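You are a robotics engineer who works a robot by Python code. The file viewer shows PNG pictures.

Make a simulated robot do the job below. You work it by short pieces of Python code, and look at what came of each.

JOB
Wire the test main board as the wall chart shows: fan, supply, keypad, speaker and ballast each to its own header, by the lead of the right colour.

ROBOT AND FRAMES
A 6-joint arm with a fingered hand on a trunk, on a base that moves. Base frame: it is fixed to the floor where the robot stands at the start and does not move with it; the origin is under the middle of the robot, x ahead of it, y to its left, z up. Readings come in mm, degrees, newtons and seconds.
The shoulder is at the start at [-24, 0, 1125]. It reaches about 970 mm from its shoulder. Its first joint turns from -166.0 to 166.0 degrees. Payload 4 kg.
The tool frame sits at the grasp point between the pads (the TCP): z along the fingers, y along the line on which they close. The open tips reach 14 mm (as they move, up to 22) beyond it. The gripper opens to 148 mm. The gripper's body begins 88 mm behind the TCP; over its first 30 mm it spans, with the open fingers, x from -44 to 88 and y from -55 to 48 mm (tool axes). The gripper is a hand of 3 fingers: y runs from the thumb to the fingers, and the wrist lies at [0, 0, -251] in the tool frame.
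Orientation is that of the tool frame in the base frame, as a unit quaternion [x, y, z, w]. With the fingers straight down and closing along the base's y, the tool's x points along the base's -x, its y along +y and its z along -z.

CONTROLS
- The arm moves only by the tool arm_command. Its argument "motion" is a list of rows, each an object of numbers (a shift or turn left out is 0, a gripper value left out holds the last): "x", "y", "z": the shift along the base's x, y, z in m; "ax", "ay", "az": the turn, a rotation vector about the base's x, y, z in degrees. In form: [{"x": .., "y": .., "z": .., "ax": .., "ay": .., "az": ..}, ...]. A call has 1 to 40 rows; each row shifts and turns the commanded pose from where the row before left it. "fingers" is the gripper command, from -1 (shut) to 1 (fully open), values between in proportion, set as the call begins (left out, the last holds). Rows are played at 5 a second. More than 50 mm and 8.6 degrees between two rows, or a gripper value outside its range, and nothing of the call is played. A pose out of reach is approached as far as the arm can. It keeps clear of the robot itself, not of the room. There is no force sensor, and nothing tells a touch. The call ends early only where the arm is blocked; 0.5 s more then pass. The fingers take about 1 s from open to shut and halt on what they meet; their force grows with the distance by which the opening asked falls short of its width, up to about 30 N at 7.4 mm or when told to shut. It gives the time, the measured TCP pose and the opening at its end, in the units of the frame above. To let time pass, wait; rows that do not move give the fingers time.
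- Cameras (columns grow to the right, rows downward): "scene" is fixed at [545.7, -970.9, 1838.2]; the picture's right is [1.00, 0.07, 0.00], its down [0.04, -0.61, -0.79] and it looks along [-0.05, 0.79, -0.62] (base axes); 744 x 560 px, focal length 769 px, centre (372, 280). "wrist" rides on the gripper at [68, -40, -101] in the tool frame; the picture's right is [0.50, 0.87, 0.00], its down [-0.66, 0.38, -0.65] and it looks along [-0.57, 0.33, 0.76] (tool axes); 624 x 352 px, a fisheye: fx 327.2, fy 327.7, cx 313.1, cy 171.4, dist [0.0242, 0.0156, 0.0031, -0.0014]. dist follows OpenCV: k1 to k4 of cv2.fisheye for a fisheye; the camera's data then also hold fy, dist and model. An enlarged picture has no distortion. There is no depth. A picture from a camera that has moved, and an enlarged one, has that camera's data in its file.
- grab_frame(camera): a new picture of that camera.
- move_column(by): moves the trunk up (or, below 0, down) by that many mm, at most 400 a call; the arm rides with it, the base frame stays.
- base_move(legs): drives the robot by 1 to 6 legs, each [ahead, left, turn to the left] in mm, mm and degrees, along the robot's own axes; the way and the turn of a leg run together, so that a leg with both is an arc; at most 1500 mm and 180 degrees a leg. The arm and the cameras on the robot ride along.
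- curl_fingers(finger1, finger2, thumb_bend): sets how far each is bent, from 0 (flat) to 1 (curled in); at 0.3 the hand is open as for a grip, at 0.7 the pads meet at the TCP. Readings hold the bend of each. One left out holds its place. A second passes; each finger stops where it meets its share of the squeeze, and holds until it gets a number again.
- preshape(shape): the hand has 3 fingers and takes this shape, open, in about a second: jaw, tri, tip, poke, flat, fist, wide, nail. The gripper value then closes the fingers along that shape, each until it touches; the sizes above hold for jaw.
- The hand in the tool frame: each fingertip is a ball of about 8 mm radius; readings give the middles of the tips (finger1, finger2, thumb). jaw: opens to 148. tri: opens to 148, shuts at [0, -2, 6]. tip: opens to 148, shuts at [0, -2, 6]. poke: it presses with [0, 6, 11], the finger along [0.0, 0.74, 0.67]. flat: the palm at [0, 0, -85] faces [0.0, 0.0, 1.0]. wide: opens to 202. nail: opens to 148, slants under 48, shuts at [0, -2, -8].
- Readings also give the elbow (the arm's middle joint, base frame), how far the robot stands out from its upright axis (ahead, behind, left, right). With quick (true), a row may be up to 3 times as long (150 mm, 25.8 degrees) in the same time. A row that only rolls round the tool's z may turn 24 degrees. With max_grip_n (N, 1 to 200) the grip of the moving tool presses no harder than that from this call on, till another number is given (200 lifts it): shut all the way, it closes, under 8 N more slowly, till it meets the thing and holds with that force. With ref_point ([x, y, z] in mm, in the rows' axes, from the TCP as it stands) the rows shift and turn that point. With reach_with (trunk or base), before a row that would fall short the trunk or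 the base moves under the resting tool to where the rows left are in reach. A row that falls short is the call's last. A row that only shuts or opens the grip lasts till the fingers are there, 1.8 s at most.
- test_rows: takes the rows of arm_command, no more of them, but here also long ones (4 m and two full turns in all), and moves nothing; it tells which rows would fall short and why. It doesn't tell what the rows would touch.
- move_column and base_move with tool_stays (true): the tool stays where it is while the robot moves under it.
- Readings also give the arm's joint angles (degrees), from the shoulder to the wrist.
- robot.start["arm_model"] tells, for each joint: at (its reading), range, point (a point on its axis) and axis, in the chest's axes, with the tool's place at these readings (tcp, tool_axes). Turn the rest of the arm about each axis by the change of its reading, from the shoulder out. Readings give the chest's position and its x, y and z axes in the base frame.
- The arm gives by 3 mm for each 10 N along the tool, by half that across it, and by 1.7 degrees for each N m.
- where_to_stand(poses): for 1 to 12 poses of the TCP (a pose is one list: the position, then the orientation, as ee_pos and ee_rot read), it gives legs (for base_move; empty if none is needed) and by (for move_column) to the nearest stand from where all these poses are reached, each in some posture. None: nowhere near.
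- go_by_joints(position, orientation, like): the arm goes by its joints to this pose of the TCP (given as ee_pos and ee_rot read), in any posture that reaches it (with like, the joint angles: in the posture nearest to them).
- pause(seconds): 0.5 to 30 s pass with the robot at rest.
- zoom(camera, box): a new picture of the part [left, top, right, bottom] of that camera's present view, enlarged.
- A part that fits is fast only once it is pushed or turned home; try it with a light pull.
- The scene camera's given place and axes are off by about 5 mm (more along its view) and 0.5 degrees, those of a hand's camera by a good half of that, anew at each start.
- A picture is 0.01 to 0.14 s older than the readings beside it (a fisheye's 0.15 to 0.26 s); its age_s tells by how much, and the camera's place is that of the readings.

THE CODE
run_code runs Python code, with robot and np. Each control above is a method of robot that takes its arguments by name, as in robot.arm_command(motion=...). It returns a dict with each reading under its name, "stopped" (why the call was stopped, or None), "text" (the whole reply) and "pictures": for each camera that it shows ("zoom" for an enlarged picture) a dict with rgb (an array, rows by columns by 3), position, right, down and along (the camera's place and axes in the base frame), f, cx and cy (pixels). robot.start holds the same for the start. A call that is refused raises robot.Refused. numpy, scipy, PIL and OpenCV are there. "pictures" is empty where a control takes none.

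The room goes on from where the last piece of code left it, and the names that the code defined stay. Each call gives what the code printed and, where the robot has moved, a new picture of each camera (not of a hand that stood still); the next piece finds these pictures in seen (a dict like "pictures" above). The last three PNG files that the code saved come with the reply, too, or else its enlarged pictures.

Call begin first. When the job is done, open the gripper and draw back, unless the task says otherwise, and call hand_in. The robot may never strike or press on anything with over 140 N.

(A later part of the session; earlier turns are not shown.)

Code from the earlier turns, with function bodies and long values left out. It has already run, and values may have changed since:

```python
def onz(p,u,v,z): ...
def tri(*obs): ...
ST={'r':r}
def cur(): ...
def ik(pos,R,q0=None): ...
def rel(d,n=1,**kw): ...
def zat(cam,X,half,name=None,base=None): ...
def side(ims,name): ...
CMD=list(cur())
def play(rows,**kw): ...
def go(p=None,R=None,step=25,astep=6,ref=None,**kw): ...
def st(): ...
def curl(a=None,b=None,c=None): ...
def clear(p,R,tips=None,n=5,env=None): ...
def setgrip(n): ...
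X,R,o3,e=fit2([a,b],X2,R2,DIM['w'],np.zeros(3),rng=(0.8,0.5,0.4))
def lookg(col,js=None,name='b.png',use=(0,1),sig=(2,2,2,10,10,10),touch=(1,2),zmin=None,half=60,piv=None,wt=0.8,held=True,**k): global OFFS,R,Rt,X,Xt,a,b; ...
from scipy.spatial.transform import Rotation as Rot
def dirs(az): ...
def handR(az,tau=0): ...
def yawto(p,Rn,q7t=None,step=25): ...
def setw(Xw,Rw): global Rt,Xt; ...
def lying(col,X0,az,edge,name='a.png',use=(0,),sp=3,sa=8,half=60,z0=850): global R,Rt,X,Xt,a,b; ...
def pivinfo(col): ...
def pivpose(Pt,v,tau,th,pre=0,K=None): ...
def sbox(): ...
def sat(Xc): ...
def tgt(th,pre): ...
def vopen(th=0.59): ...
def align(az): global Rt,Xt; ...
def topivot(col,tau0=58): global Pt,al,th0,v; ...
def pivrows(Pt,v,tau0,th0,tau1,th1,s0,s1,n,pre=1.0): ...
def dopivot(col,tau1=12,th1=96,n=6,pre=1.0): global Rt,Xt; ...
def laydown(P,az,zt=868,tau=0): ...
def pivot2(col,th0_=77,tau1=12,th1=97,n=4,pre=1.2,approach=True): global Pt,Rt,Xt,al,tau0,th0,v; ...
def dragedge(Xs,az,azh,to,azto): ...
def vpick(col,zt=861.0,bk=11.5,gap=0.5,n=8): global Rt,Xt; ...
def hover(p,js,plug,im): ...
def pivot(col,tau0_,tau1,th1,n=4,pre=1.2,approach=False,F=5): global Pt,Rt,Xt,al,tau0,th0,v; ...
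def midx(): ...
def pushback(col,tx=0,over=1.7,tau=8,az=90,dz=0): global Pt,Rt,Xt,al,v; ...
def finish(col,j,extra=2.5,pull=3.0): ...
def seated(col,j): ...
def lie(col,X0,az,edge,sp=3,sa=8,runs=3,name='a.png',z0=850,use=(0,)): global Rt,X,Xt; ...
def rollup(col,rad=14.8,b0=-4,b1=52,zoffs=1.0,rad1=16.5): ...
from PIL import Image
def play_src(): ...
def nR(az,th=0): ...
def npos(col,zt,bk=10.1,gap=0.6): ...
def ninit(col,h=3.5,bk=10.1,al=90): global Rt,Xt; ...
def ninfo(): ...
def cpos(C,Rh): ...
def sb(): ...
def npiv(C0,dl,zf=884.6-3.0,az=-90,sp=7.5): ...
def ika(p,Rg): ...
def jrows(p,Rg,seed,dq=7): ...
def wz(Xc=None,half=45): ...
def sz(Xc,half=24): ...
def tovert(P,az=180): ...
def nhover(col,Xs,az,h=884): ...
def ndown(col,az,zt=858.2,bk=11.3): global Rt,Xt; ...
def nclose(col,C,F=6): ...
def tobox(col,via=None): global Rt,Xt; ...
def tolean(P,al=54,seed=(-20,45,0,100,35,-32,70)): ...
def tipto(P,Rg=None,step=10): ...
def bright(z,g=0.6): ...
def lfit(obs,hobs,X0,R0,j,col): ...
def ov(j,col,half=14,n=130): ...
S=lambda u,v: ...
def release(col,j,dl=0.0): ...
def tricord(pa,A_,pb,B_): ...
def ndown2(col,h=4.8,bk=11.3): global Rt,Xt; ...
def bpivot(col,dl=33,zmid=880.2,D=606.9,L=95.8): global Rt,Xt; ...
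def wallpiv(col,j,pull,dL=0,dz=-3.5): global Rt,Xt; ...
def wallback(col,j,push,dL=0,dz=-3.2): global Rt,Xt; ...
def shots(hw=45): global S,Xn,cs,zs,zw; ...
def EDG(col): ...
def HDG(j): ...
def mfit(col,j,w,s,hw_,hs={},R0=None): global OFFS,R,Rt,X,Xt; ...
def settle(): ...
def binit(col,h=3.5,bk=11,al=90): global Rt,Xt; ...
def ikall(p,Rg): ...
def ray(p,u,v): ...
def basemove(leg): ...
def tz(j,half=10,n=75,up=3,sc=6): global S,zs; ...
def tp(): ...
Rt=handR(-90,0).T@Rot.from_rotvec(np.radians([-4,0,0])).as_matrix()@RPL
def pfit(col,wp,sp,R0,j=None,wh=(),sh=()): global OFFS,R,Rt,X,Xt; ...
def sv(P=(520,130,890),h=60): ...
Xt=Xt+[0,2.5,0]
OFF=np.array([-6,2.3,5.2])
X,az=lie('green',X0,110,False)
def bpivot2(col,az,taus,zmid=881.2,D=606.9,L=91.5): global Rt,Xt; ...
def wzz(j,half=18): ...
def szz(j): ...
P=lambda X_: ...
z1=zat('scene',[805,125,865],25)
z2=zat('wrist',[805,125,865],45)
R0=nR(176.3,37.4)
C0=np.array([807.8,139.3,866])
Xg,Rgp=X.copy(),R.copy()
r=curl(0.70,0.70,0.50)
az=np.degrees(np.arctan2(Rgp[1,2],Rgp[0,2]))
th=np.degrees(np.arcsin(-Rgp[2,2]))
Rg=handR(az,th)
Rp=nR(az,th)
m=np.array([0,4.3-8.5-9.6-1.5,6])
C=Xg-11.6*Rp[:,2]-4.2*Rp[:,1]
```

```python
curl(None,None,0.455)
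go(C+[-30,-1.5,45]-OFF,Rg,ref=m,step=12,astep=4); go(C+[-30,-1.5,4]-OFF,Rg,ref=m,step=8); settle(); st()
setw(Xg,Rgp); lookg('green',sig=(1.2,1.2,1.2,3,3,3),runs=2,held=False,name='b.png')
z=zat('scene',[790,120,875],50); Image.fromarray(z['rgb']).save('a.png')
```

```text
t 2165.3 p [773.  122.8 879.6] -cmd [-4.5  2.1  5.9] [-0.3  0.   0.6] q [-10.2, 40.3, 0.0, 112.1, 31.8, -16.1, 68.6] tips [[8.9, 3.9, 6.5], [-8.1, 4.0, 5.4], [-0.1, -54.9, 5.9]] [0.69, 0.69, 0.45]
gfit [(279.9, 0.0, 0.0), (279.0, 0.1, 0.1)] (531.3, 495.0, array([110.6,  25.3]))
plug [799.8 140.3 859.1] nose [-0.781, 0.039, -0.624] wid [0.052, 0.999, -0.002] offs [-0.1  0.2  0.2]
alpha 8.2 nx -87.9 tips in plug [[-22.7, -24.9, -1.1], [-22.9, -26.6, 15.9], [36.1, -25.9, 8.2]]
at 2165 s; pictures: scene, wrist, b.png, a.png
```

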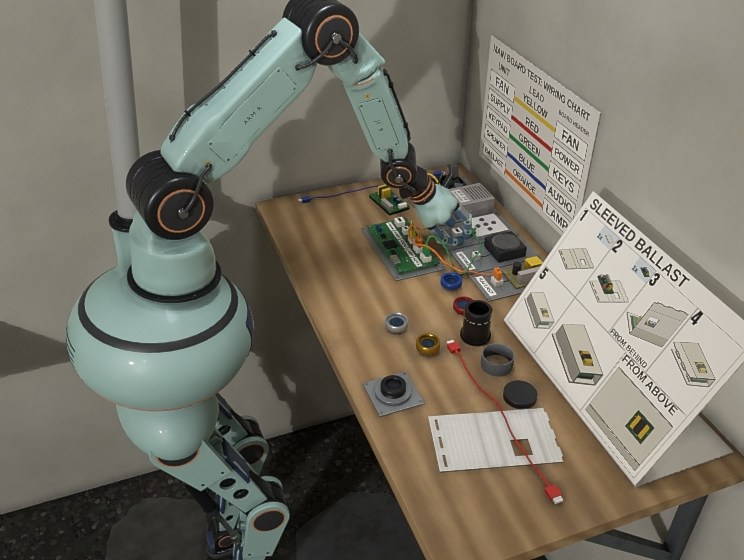

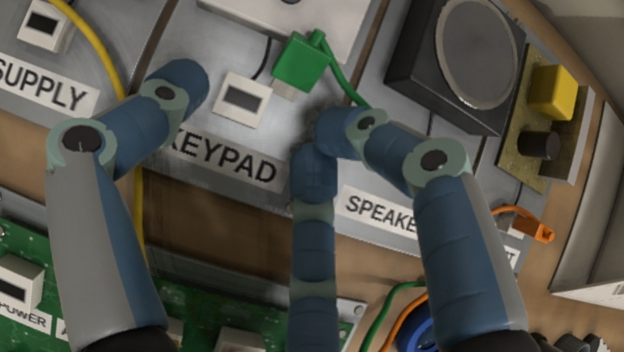

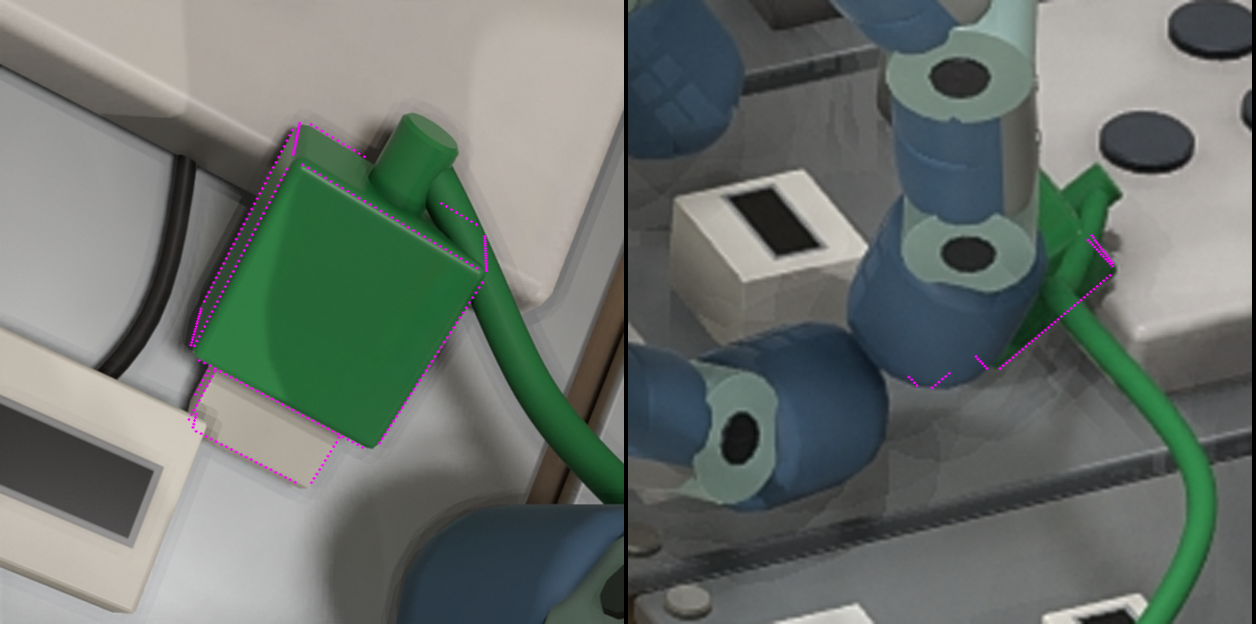

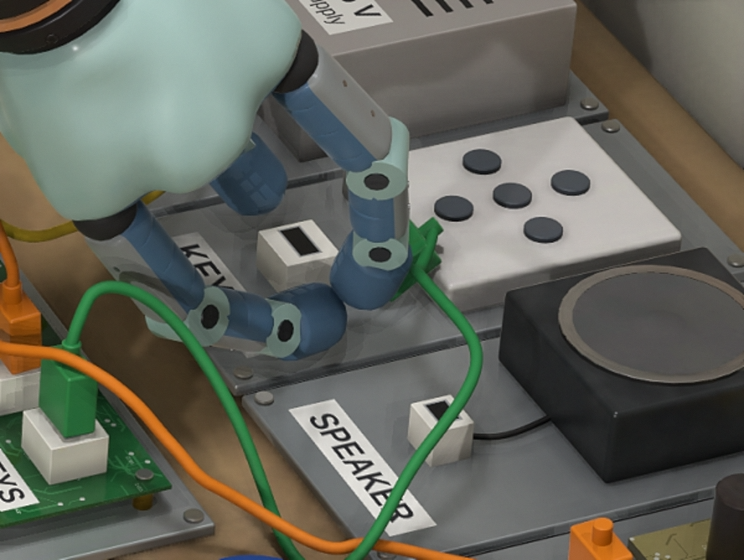

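```python
Xw=CMD[0]+CMD[1]@Xt; Rw=CMD[1]@Rt; az=np.degrees(np.arctan2(Rw[1,2],Rw[0,2])); th=np.degrees(np.arcsin(-Rw[2,2])); Rg=handR(az,th); Rp=nR(az,th)
C=Xw-11.6*Rp[:,2]-4.2*Rp[:,1]; print(az,th,C+OFF); ims=[]
for d in ([-16,-0.5,1.5],[-8,-0.3,0.5],[0,0,0]):
    go(C+d,Rg,ref=m,step=3); settle(); ims+=[wz(Xg+[5,0,5])]
Xt,Rt=(Xw-CMD[0])@CMD[1],CMD[1].T@Rw
side(ims,'a.png'); lookg('green',sig=(1.5,1.5,1.5,5,5,5),runs=2,held=False,name='b.png'); ninfo()
```

```text
176.31107468467508 38.54530434904431 [804.8 139.8 869.3]
gfit [(248.0, 0.0, 0.0), (189.0, 9.3, 21.7)] (501.3, 493.8, array([66.2, 34.6]))
plug [809.3 137.7 869.2] nose [-0.969, 0.116, -0.218] wid [0.104, 0.992, 0.066] offs [ 0.8 -0.4  0.2]
alpha 171.2 nx -63.9 tips in plug [[-17.5, -4.5, -3.1], [-19.1, 1.8, 12.6], [40.2, 2.5, 9.2]]
tips in plug (nominal) [[-18.4, -4.4, -1.8], [-19.8, 2.1, 11.8], [40.2, 3.0, 8.8]] alpha 115.9 x in tool [ 0.1 -1.  -0. ]
at 2170 s; pictures: scene, wrist, a.png, b.png
```

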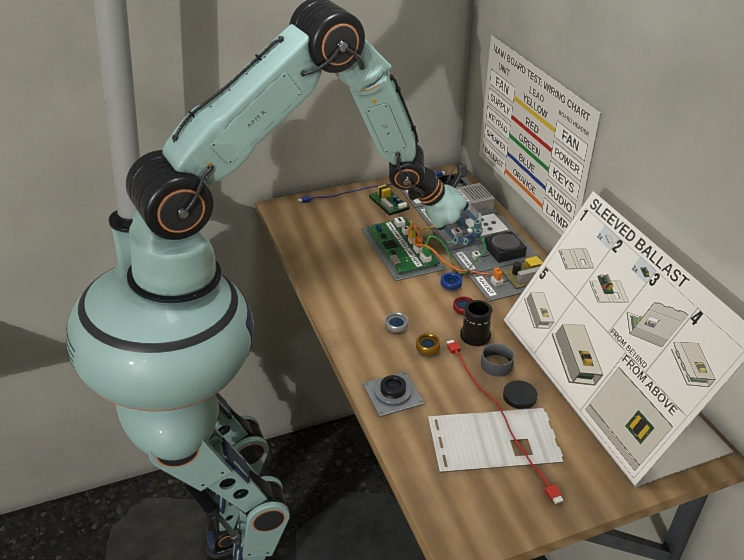

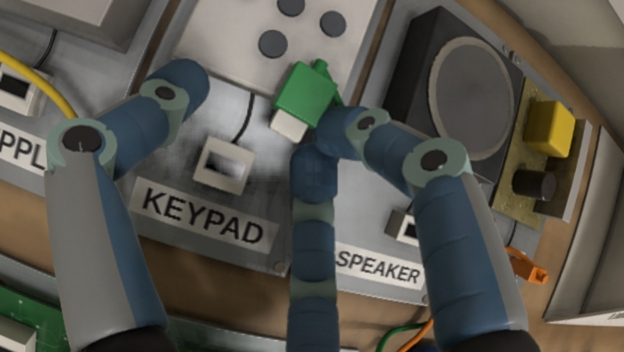

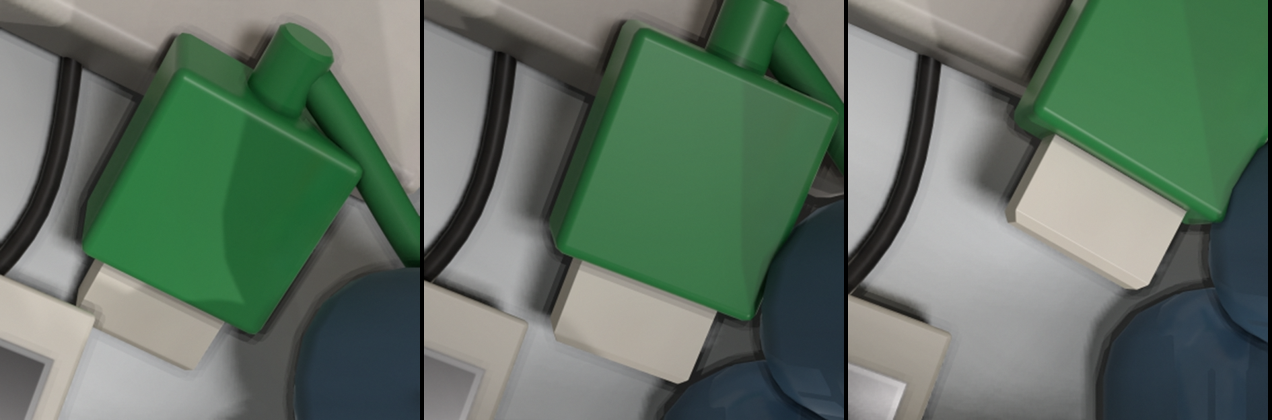

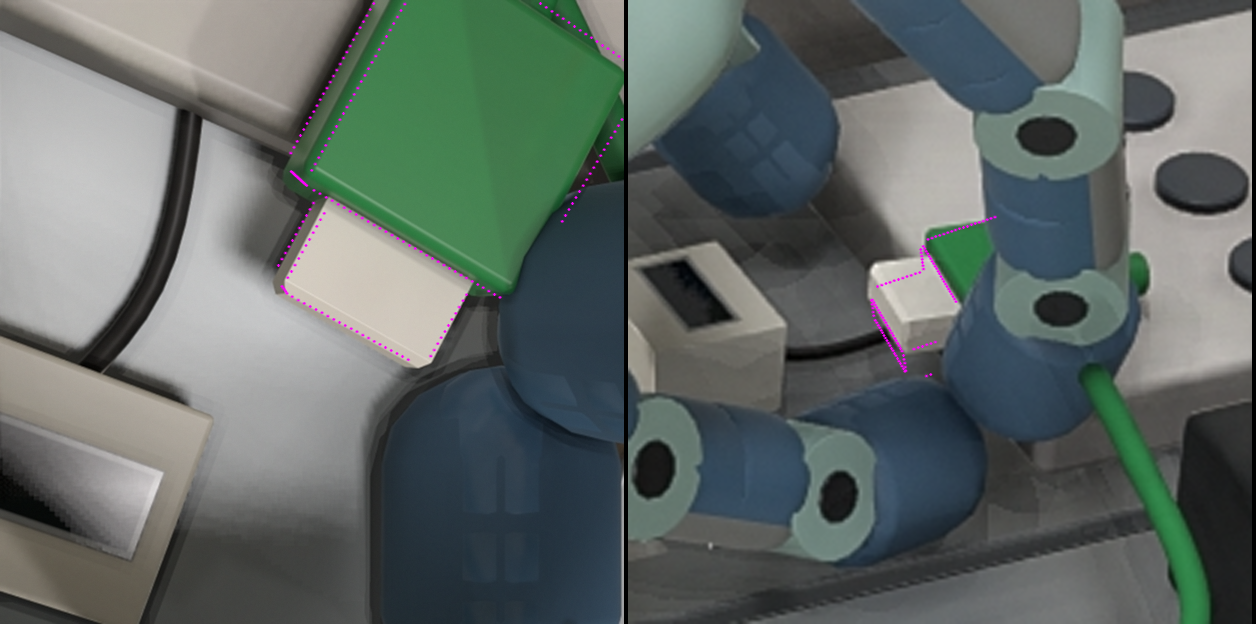

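```python
rel([-10,-2,3],3); rel([-12,0,20],3); go(CMD[0]+[0,-15,45],handR(180,25),step=12,astep=4); curl(None,None,0.55); settle()
z1=zat('scene',[790,90,875],70); z2=zat('wrist',[790,90,875],130); side([z1['rgb'],z2['rgb'][:560]],'b.png'); st()
```

```text
t 2174.5 p [777.5 117.1 913.5] -cmd [ -6.6  11.6 -23.3] [-0.4 -8.3 -1.7] q [-8.9, 36.0, 0.0, 110.0, 55.0, -7.9, 43.3] tips [[8.9, 3.9, 6.5], [-8.1, 4.0, 5.4], [0.1, -36.1, 5.9]] [0.69, 0.69, 0.55]
at 2175 s; pictures: scene, wrist, b.png
```

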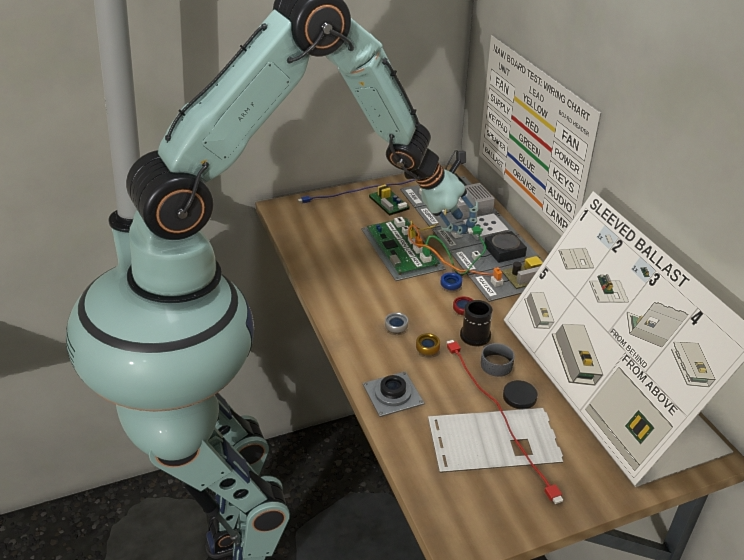

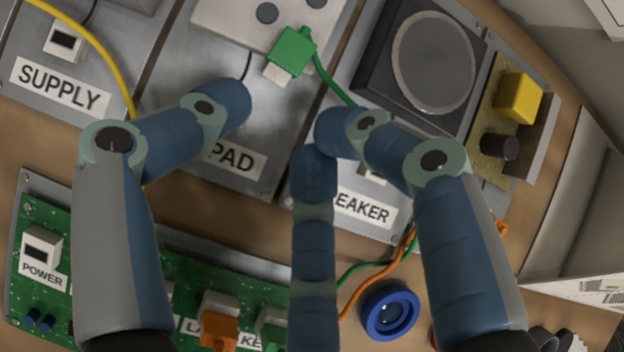

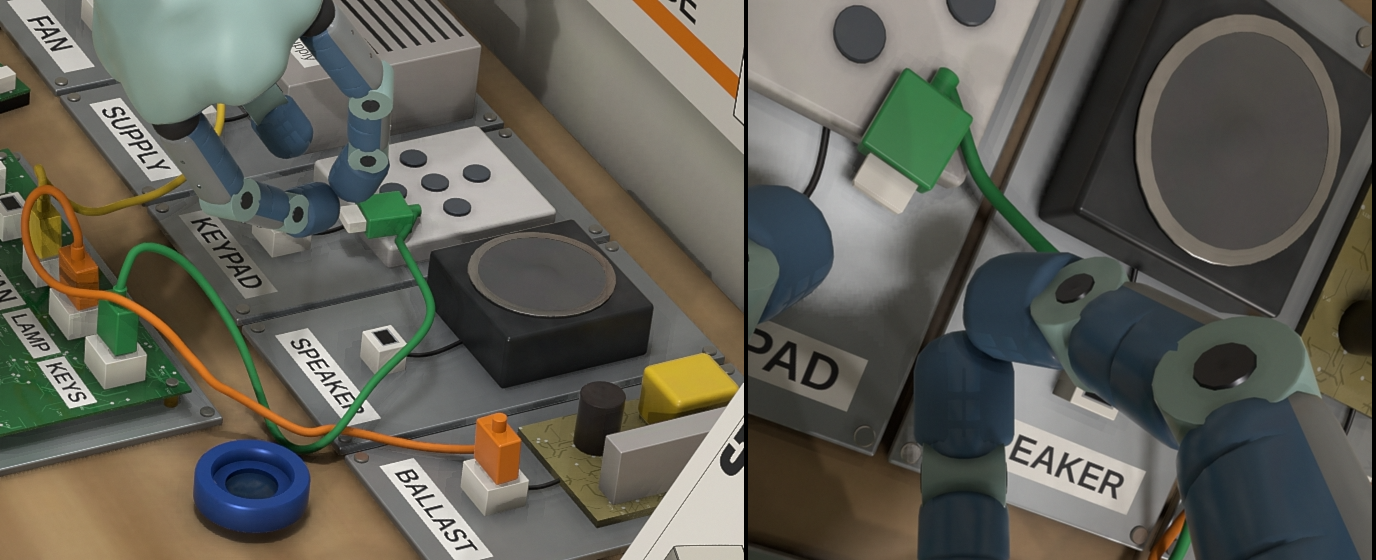

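```python
print(ST['r']['text'][:900])
r=rel([0,0,6],2); print(r['text'][:600]); st()
```

```text
t: 2174.5
ee_pos: [655.2, 434.7, 913.5]
ee_rot: [0.938, 0.194, 0.281, -0.056]
gripper_width: 26.1
shape: fingers
bend: [0.69, 0.69, 0.55]
fingertips: [[8.9, 3.9, 6.5], [-8.1, 4.0, 5.4], [0.1, -36.1, 5.9]]
joint angles: [-8.9, 36.0, 0.0, 110.0, 55.0, -7.9, 43.3]
elbow: [365.0, 271.2, 1409.3]
joints allow a turn about the tool's z of: [130.0, -220.0]
trunk travel left (down, up): [-300.0, 17.0]
robot x, y, heading: [142.8, 124.4, 24.6]
stands out: [619.0, 260.0, 337.0, 260.0]
chest position: [105.7, 105.7, 1154.8]
chest axes: [[0.9045, 0.415, -0.0988], [-0.417, 0.9089, 0.0], [0.0898, 0.0412, 0.9951]]
t: 2175.5
ee_pos: [655.7, 434.7, 919.8]
ee_rot: [0.938, 0.194, 0.281, -0.056]
gripper_width: 26.1
shape: fingers
bend: [0.69, 0.69, 0.55]
fingertips: [[8.9, 3.9, 6.5], [-8.1, 4.0, 5.4], [0.1, -36.1, 5.9]]
joint angles: [-8.9, 35.2, 0.0, 110.0, 59.6, -7.5, 38.6]
elbow: [363.0, 265.3, 1410.8]
joints allow a turn about the tool's z of: [140.0, -210.0]
trunk travel left (down, up): [-300.0, 17.0]
robot x, y, heading: [142.8, 124.4, 24.6]
stands out: [619.0, 260.0, 337.0, 260.0]
chest position: [105.7, 105.7, 1154.8]
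chest axes: [[0.9045, 0.415, -0.0988], [-0.417, 0.9089, 0.0], [0.0898, 0.0412, 0.9
t 2175.5 p [778.  116.9 919.8] -cmd [ -6.2  11.4 -23. ] [-0.4 -8.3 -1.7] q [-8.9, 35.2, 0.0, 110.0, 59.6, -7.5, 38.6] tips [[8.9, 3.9, 6.5], [-8.1, 4.0, 5.4], [0.1, -36.1, 5.9]] [0.69, 0.69, 0.55]
at 2175 s; pictures: scene, wrist
```

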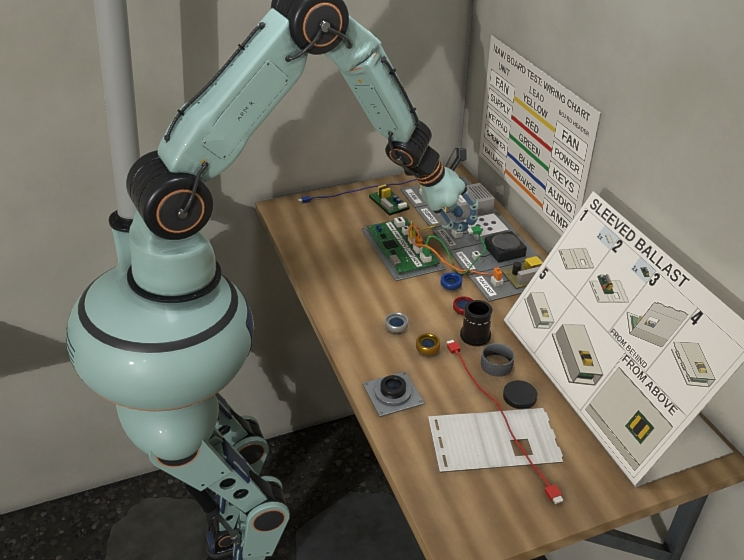

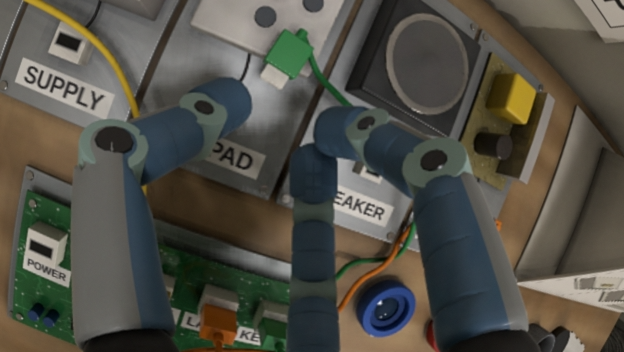

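```python
def resync():
    p,R_=cur(); CMD[:]=[p-OFF,Rot.from_rotvec(np.radians([0.3,0,-0.6])).as_matrix()@R_]
resync()
_play=play
def play(rows,**kw):
    r=_play(rows,**kw); e=cur()[0]-CMD[0]-OFF
    if not ST['stop'] and np.linalg.norm(e)>12: print('OFF TRACK',e,r['text'][:200]); ST['stop']=True; resync()
    return r
go(CMD[0]+[-5,0,25],handR(180,45),step=10,astep=4); go(CMD[0]+[-10,0,65],handR(180,55),step=15,astep=4); st()
tovert([770,80,1010],180); settle(); st()
z1=zat('scene',[790,90,875],70); z2=zat('wrist',[790,90,875],130); side([z1['rgb'],z2['rgb'][:560]],'b.png')
```

```text
t 2177.9 p [ 763.7  117.5 1008.7] -cmd [-5.2  3.   4.1] [-0.7 -0.   0.4] q [-10.2, 25.0, 0.0, 126.3, 16.3, -32.7, 80.1] tips [[8.9, 3.9, 6.5], [-8.1, 4.0, 5.4], [0.1, -36.1, 5.9]] [0.69, 0.69, 0.55]
[-10.  26.   0. 125.  15. -33.  82.] [-2. 37.  0. 77. -0. 61. 92.] 17 path [[776.0, 118.0, 998.0], [791.0, 125.0, 982.0], [797.0, 125.0, 975.0], [797.0, 116.0, 977.0], [789.0, 100.0, 987.0], [776.0, 79.0, 1007.0]]
None
t 2182.2 p [ 763.8   74.4 1020.8] -cmd [-6.2  4.   4.8] [-0.1 -0.1  0.7] q [-2.6, 35.5, 0.0, 78.6, -0.4, 60.1, 91.9] tips [[8.9, 3.9, 6.5], [-8.1, 4.0, 5.4], [0.1, -36.1, 5.9]] [0.69, 0.69, 0.55]
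at 2182 s; pictures: scene, wrist, b.png
```

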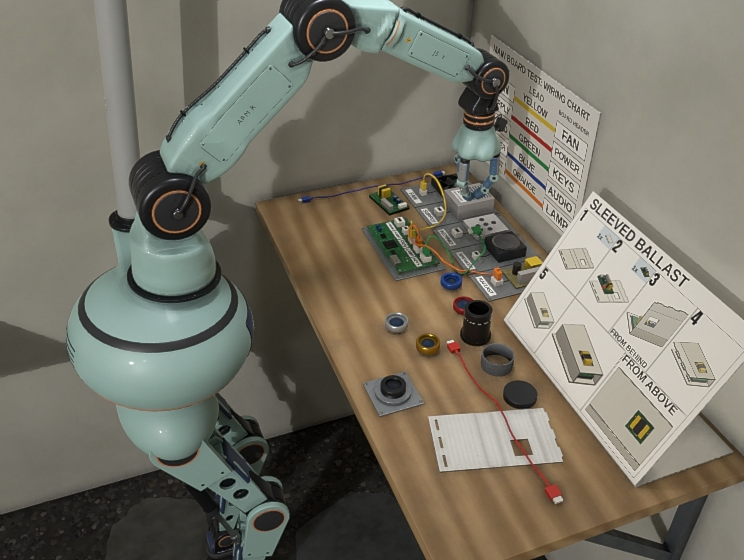

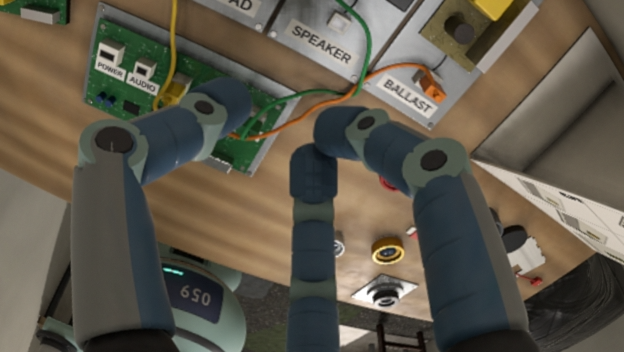

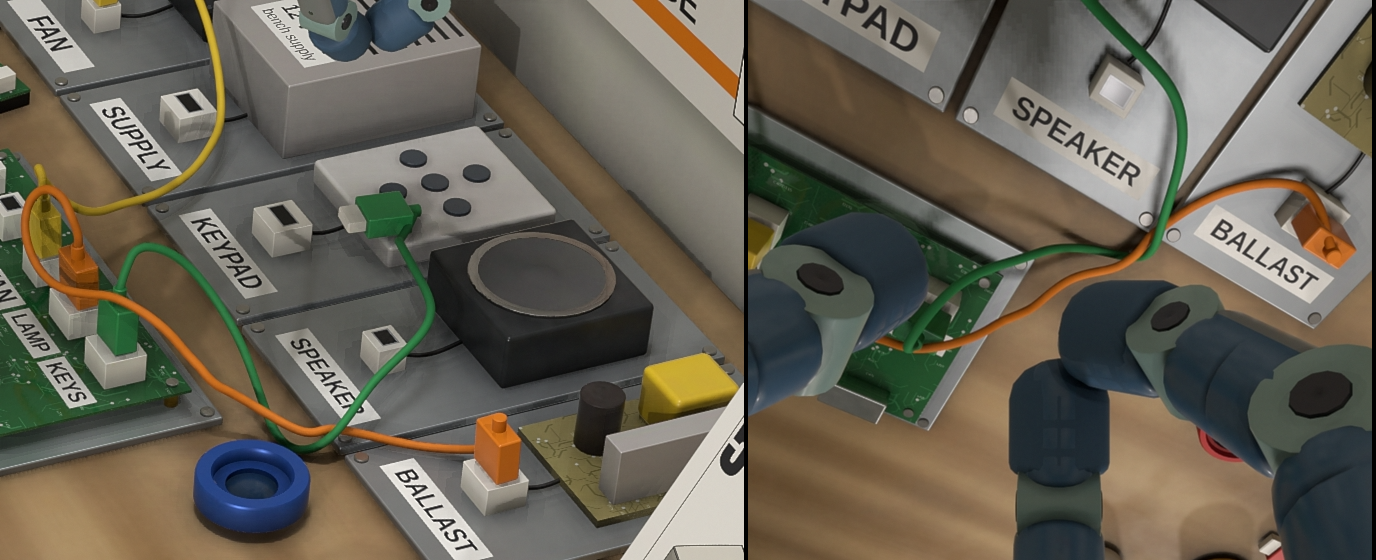

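```python
B=[(402,238),(412,260),(425,285),(432,310),(422,335),(400,357),(375,385),(350,415),(325,440)]
tricord(z2,[(1088-748,2),(1115-748,30),(1142-748,58),(1168-748,90),(1180-748,130),(1174-748,180),(1160-748,235)],z1,B)
```

```text
(340, 2) [803.  88. 893.] [0. 0.]
(367, 30) [801.  77. 892.] [0. 0.]
(394, 58) [794.  60. 861.] [0. 0.]
(420, 90) [795.  54. 892.] [0. 0.]
(432, 130) [789.  46. 902.] [0.1 0.1]
(426, 180) [770.  30. 879.] [0. 0.]
(412, 235) [747.  19. 870.] [0.1 0.1]
at 2182 s; pictures: none, as the robot has not moved
```

```python
Rg=handR(-110,0); go(np.array([790,80,985])-OFF,Rg,ref=[0,-8,6],step=15,astep=8); go(np.array([803,85,925])-OFF,Rg,ref=[0,-10,6],step=12); settle(); st()
z1=zat('scene',[800,85,890],45); z2=zat('wrist',[802,85,890],70); side([z1['rgb'],z2['rgb'][:560]],'b.png')
```

```text
t 2186.6 p [811.9  83.1 930.5] -cmd [-6.5  3.8  4.7] [-0.2  0.2  0.4] q [-3.3, 49.9, 0.0, 66.7, -0.5, 57.8, 22.7] tips [[8.9, 3.9, 6.5], [-8.1, 4.0, 5.4], [0.1, -36.1, 5.9]] [0.69, 0.69, 0.55]
at 2187 s; pictures: scene, wrist, b.png
```

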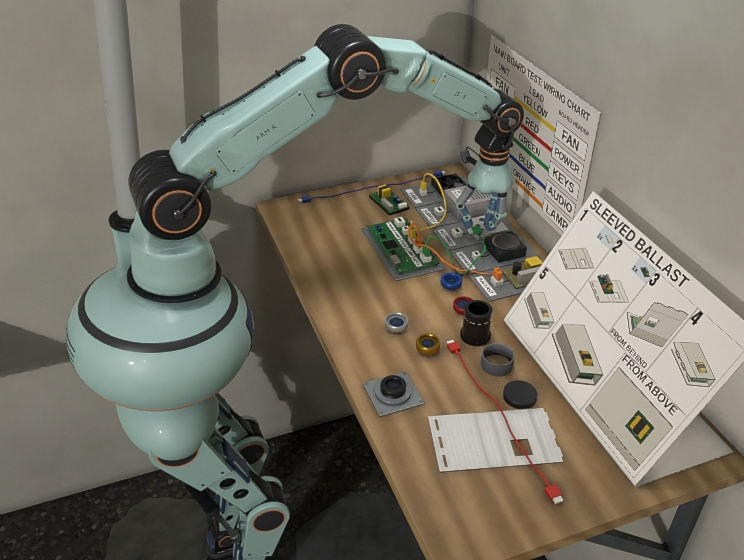

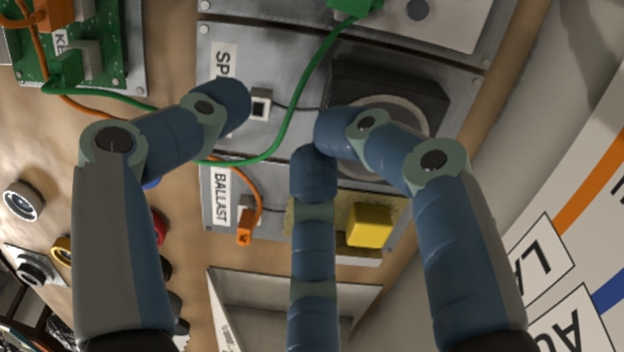

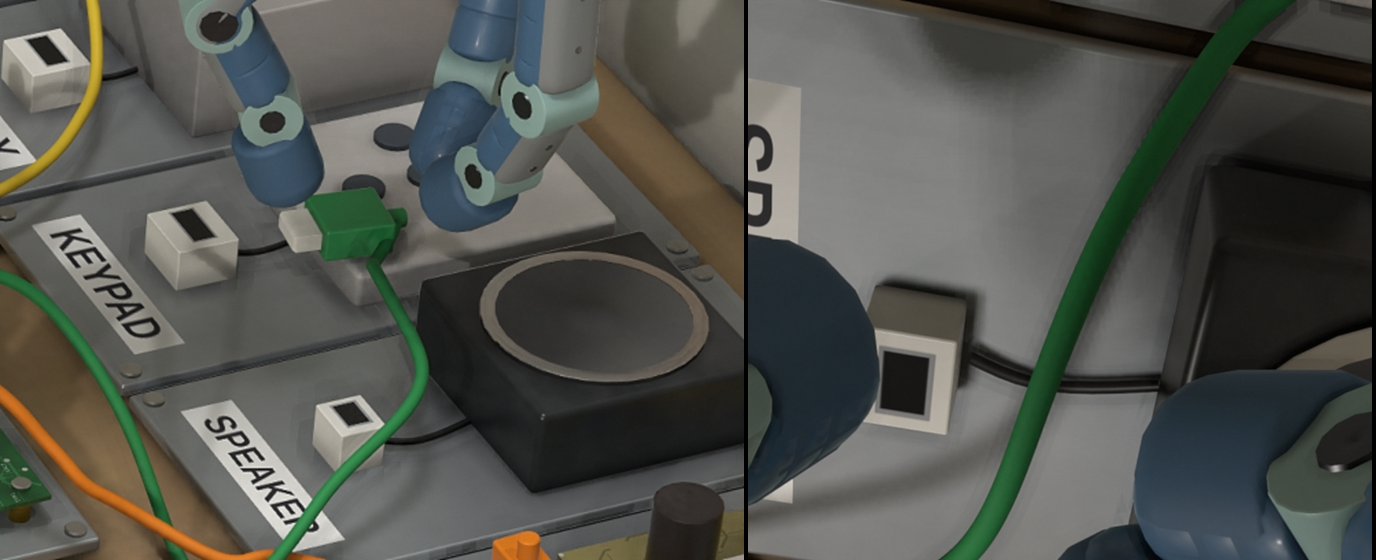

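```python
B=[(372,260),(388,290),(407,325),(419,355),(421,380),(412,402),(392,425),(355,462),(320,497),(280,553)]
tricord(z2,[(1250-748,15),(1205-748,75),(1160-748,145),(1115-748,220),(1080-748,295),(1047-748,370),(1020-748,450),(995-748,520)],z1,B)
```

```text
(502, 15) [823. 106. 824.] [0. 0.]
(457, 75) [818.  98. 830.] [0.1 0.1]
(412, 145) [813.  89. 837.] [0.1 0.1]
(367, 220) [808.  80. 845.] [0.1 0.1]
(332, 295) [803.  90. 891.] [0. 0.]
(299, 370) [801.  64. 862.] [0. 0.]
(272, 450) [799.  69. 892.] [0. 0.]
(247, 520) [797.  51. 883.] [0. 0.]
at 2187 s; pictures: none, as the robot has not moved
```

```python
Rg=handR(-106,0); P=np.array([803,87,889.]); mm=np.array([0,-9,6.]); print(clear(P-Rg@mm,Rg,n=3))
go(P+[0,0,15]-OFF,Rg,ref=mm,step=8); go(P-OFF,Rg,ref=mm,step=5); settle(); ims=[wz(P),sz(P)]
rel(-CMD[1][:,1]*4,2); setgrip(6); r=curl(0.70,0.70,0.72); print(r['fingertips'],r['bend']); ims+=[wz(P),sz(P)]; side(ims,'a.png')
```

```text
[('f1.0', 'speaker', -2.3), ('f2.0', 'speaker', 2.3), ('f2.1', 'speaker', 7.9)]
[[6.8, 4.6, 6.4], [-8.1, 4.0, 5.4], [-0.2, -26.2, 8.8]] [0.7, 0.69, 0.63]
at 2191 s; pictures: scene, wrist, a.png
```

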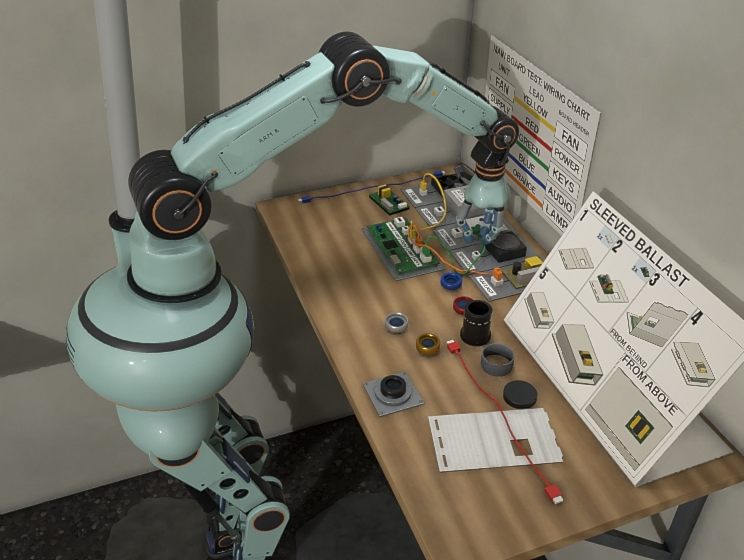

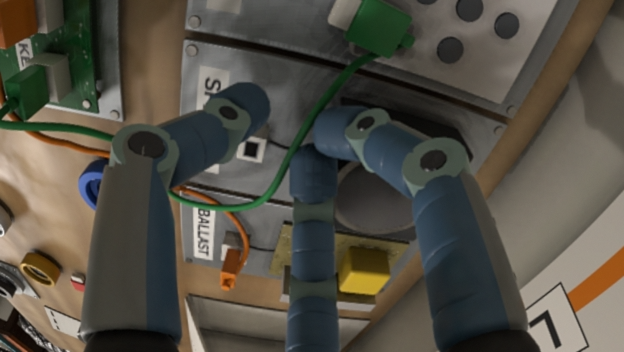

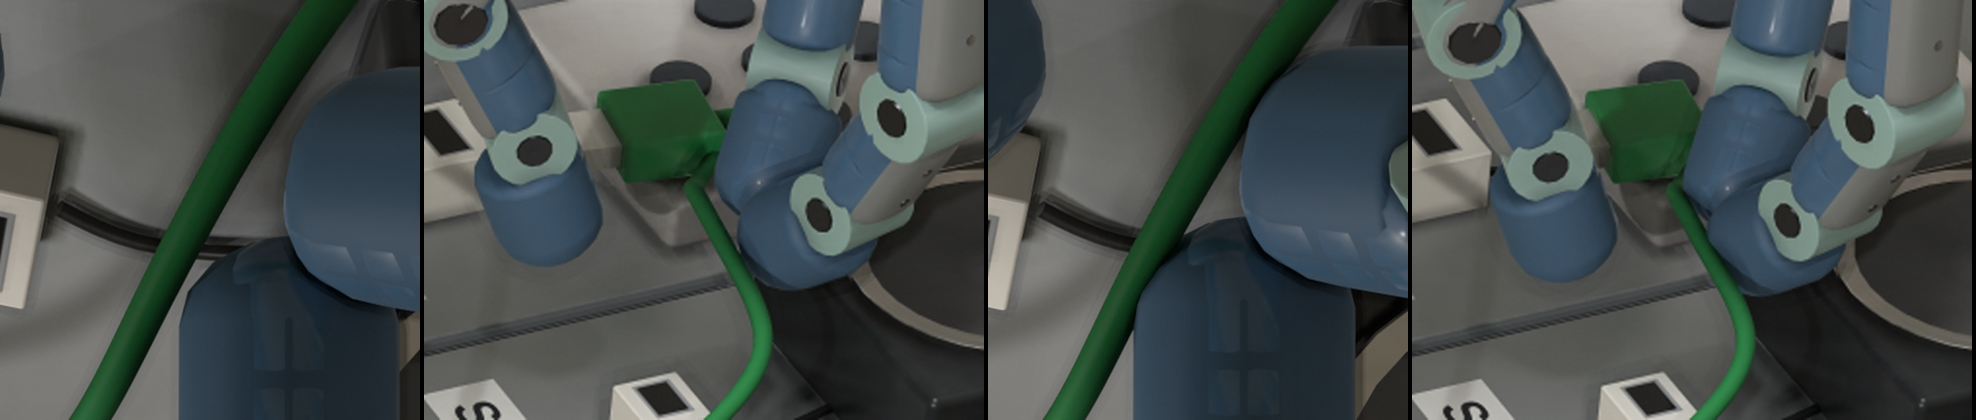

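```python
for k in range(3):
    r=curl(None,None,0.72); print(r['fingertips'],r['bend'])
    if r['fingertips'][2][1]>-13: break
side([wz(P),sz(P)],'a.png'); st()
```

```text
[[6.6, 5.5, 6.5], [-7.0, 6.4, 6.3], [0.7, -10.6, 7.4]] [0.69, 0.69, 0.7]
t 2192.5 p [807.6  86.6 894.2] -cmd [-6.2  3.3  4.4] [ 0.2 -0.1  1. ] q [-3.5, 52.4, 0.0, 68.3, -0.2, 53.7, 18.3] tips [[6.6, 5.5, 6.5], [-7.0, 6.4, 6.3], [0.7, -10.6, 7.4]] [0.69, 0.69, 0.7]
at 2193 s; pictures: scene, wrist, a.png
```

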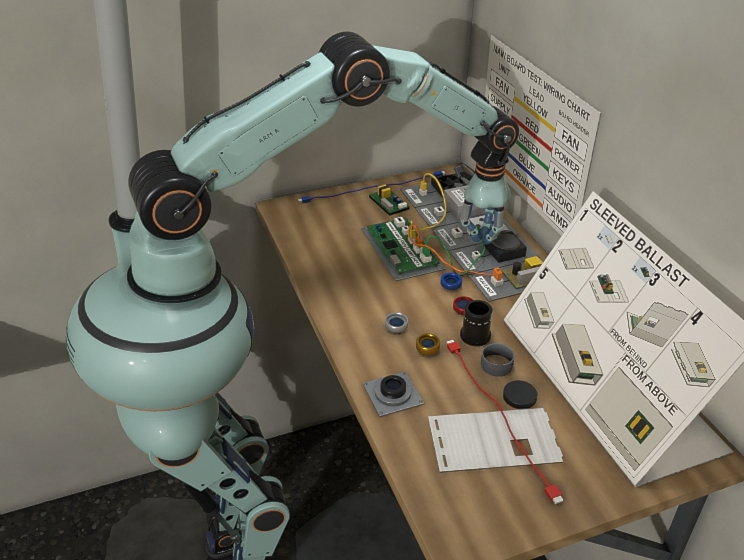

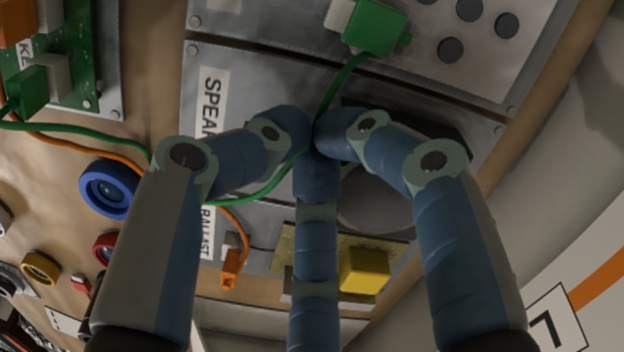

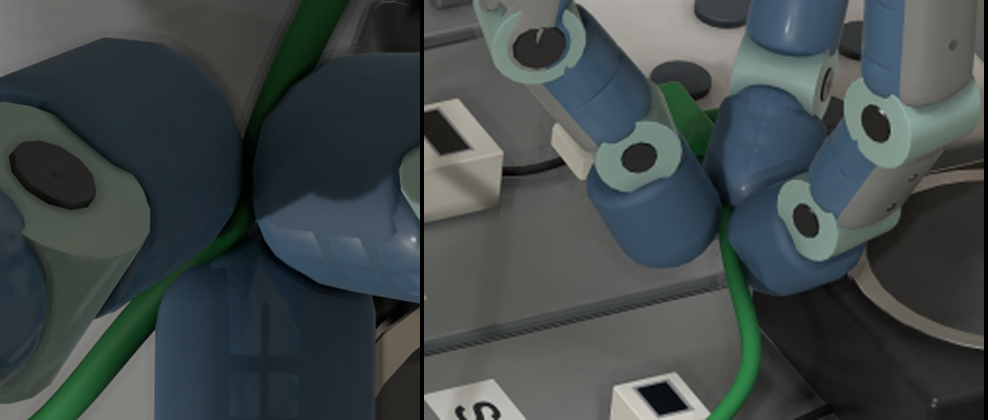

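```python
mc0=np.array([0,-2,6.])
go(np.array([797,90,930])-OFF,None,ref=mc0,step=8); go(np.array([765,70,975])-OFF,None,ref=mc0,step=10); settle(); st()
z=zat('scene',[740,70,920],110); Image.fromarray(z['rgb']).save('a.png')
```

```text
t 2196.6 p [767.7  72.3 978.5] -cmd [-5.2  5.2  2.7] [ 0.2 -0.1  1. ] q [-2.3, 39.0, 0.0, 79.5, -0.1, 55.8, 17.1] tips [[7.4, 4.8, 6.7], [-7.0, 6.4, 6.3], [0.7, -10.6, 7.4]] [0.7, 0.69, 0.7]
at 2197 s; pictures: scene, wrist, a.png
```

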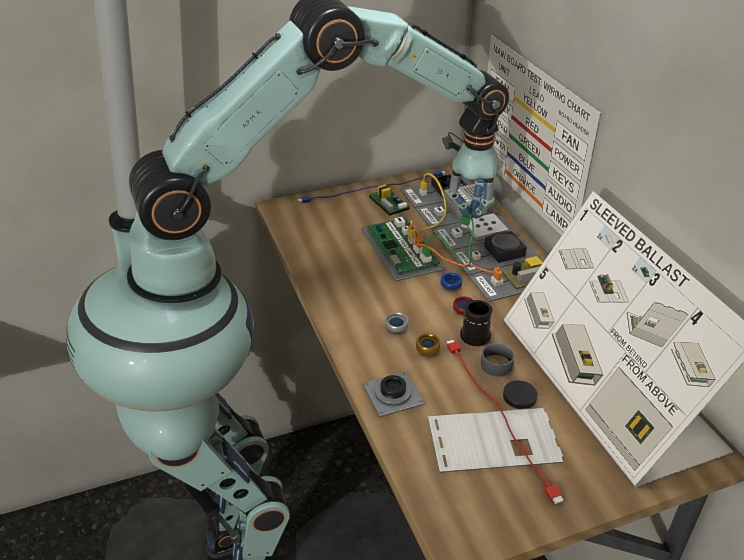

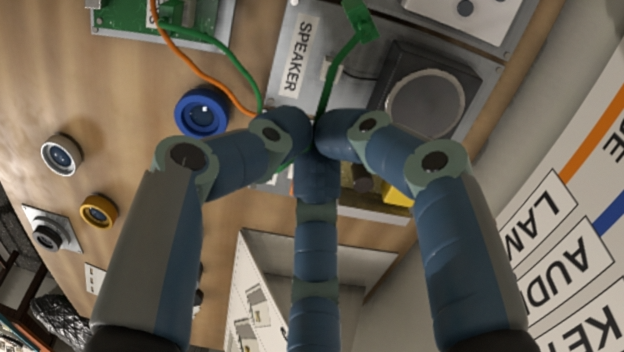

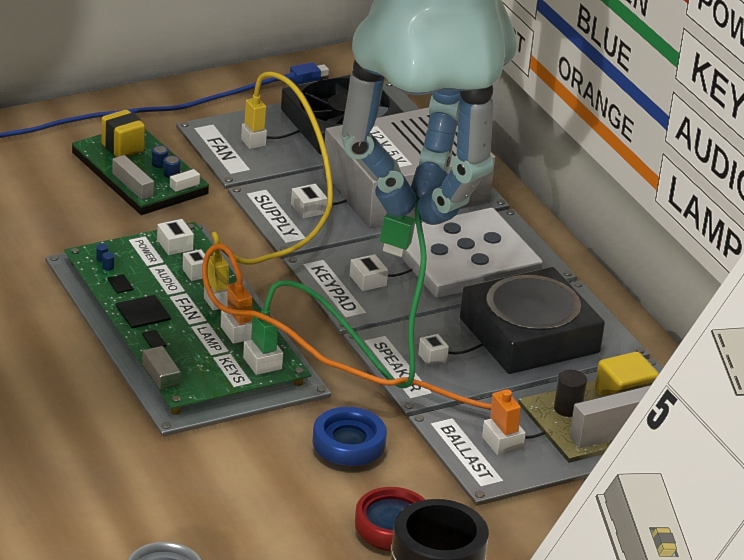

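```python
go(np.array([735,35,975])-OFF,handR(-80,0),ref=mc0,step=10,astep=7); go(np.array([690,30,978])-OFF,handR(-40,0),ref=mc0,step=10,astep=7); settle()
z=zat('scene',[680,60,920],110); Image.fromarray(z['rgb']).save('a.png')
go(np.array([610,45,950])-OFF,handR(-40,0),ref=mc0,step=10,astep=7); settle(); st()
z=zat('scene',[640,60,900],110); Image.fromarray(z['rgb']).save('b.png')
```

```text
t 2203.6 p [612.2  47.9 954.2] -cmd [-5.1  3.6  3.4] [-0.2  0.3  0.5] q [0.0, 22.5, 0.0, 116.3, -0.4, 35.7, -50.6] tips [[7.0, 5.7, 6.3], [-7.0, 6.4, 6.3], [-0.1, -9.6, 6.9]] [0.69, 0.69, 0.7]
at 2204 s; pictures: scene, wrist, a.png, b.png
```

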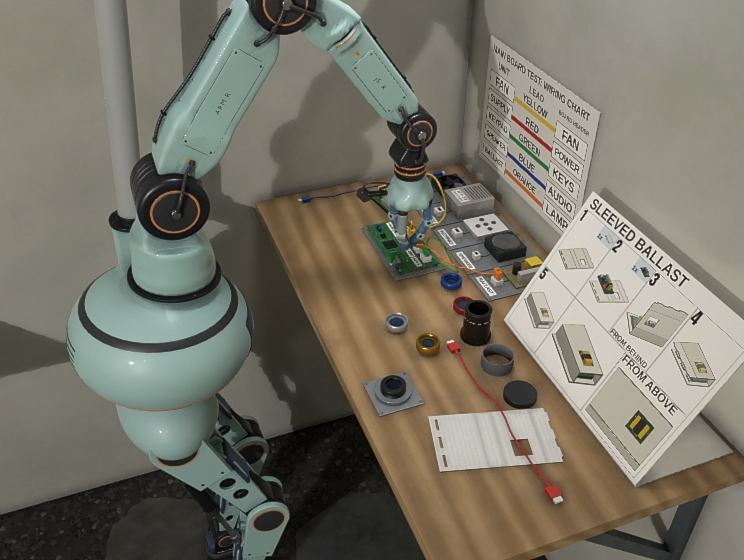

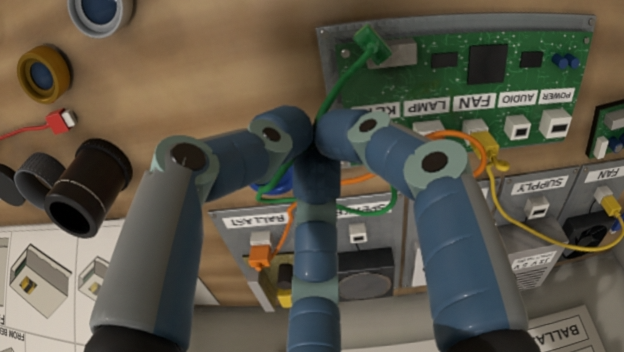

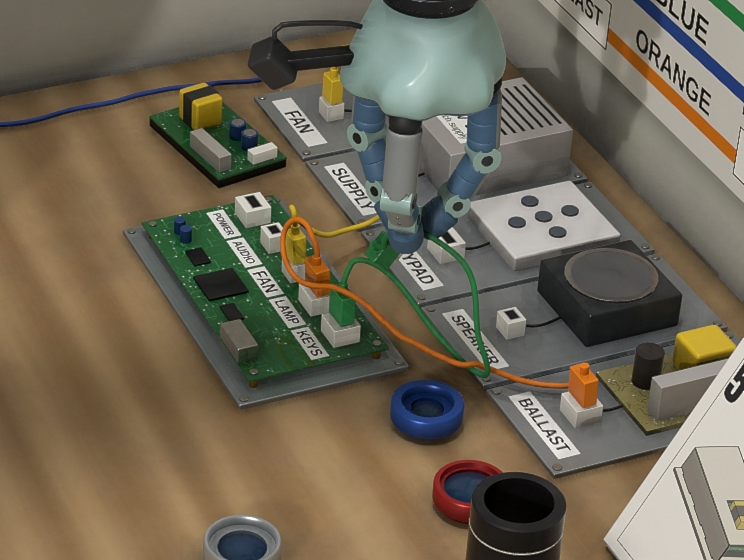

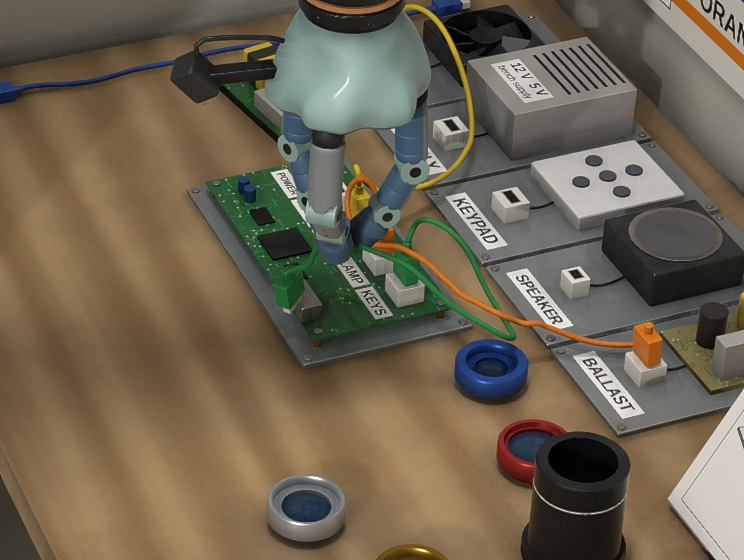

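```python
go(np.array([555,62,945])-OFF,handR(-45,0),ref=mc0,step=10,astep=7); settle()
def zz(P,h): return zat('scene',P,h)['rgb']
ims=[zz([560,70,880],60)]
go(np.array([555,62,915])-OFF,None,ref=mc0,step=6); settle(); ims+=[zz([560,70,880],60)]
side(ims,'a.png'); z=zat('scene',[640,60,900],110); Image.fromarray(z['rgb']).save('b.png')
```

```text
at 2208 s; pictures: scene, wrist, a.png, b.png
```

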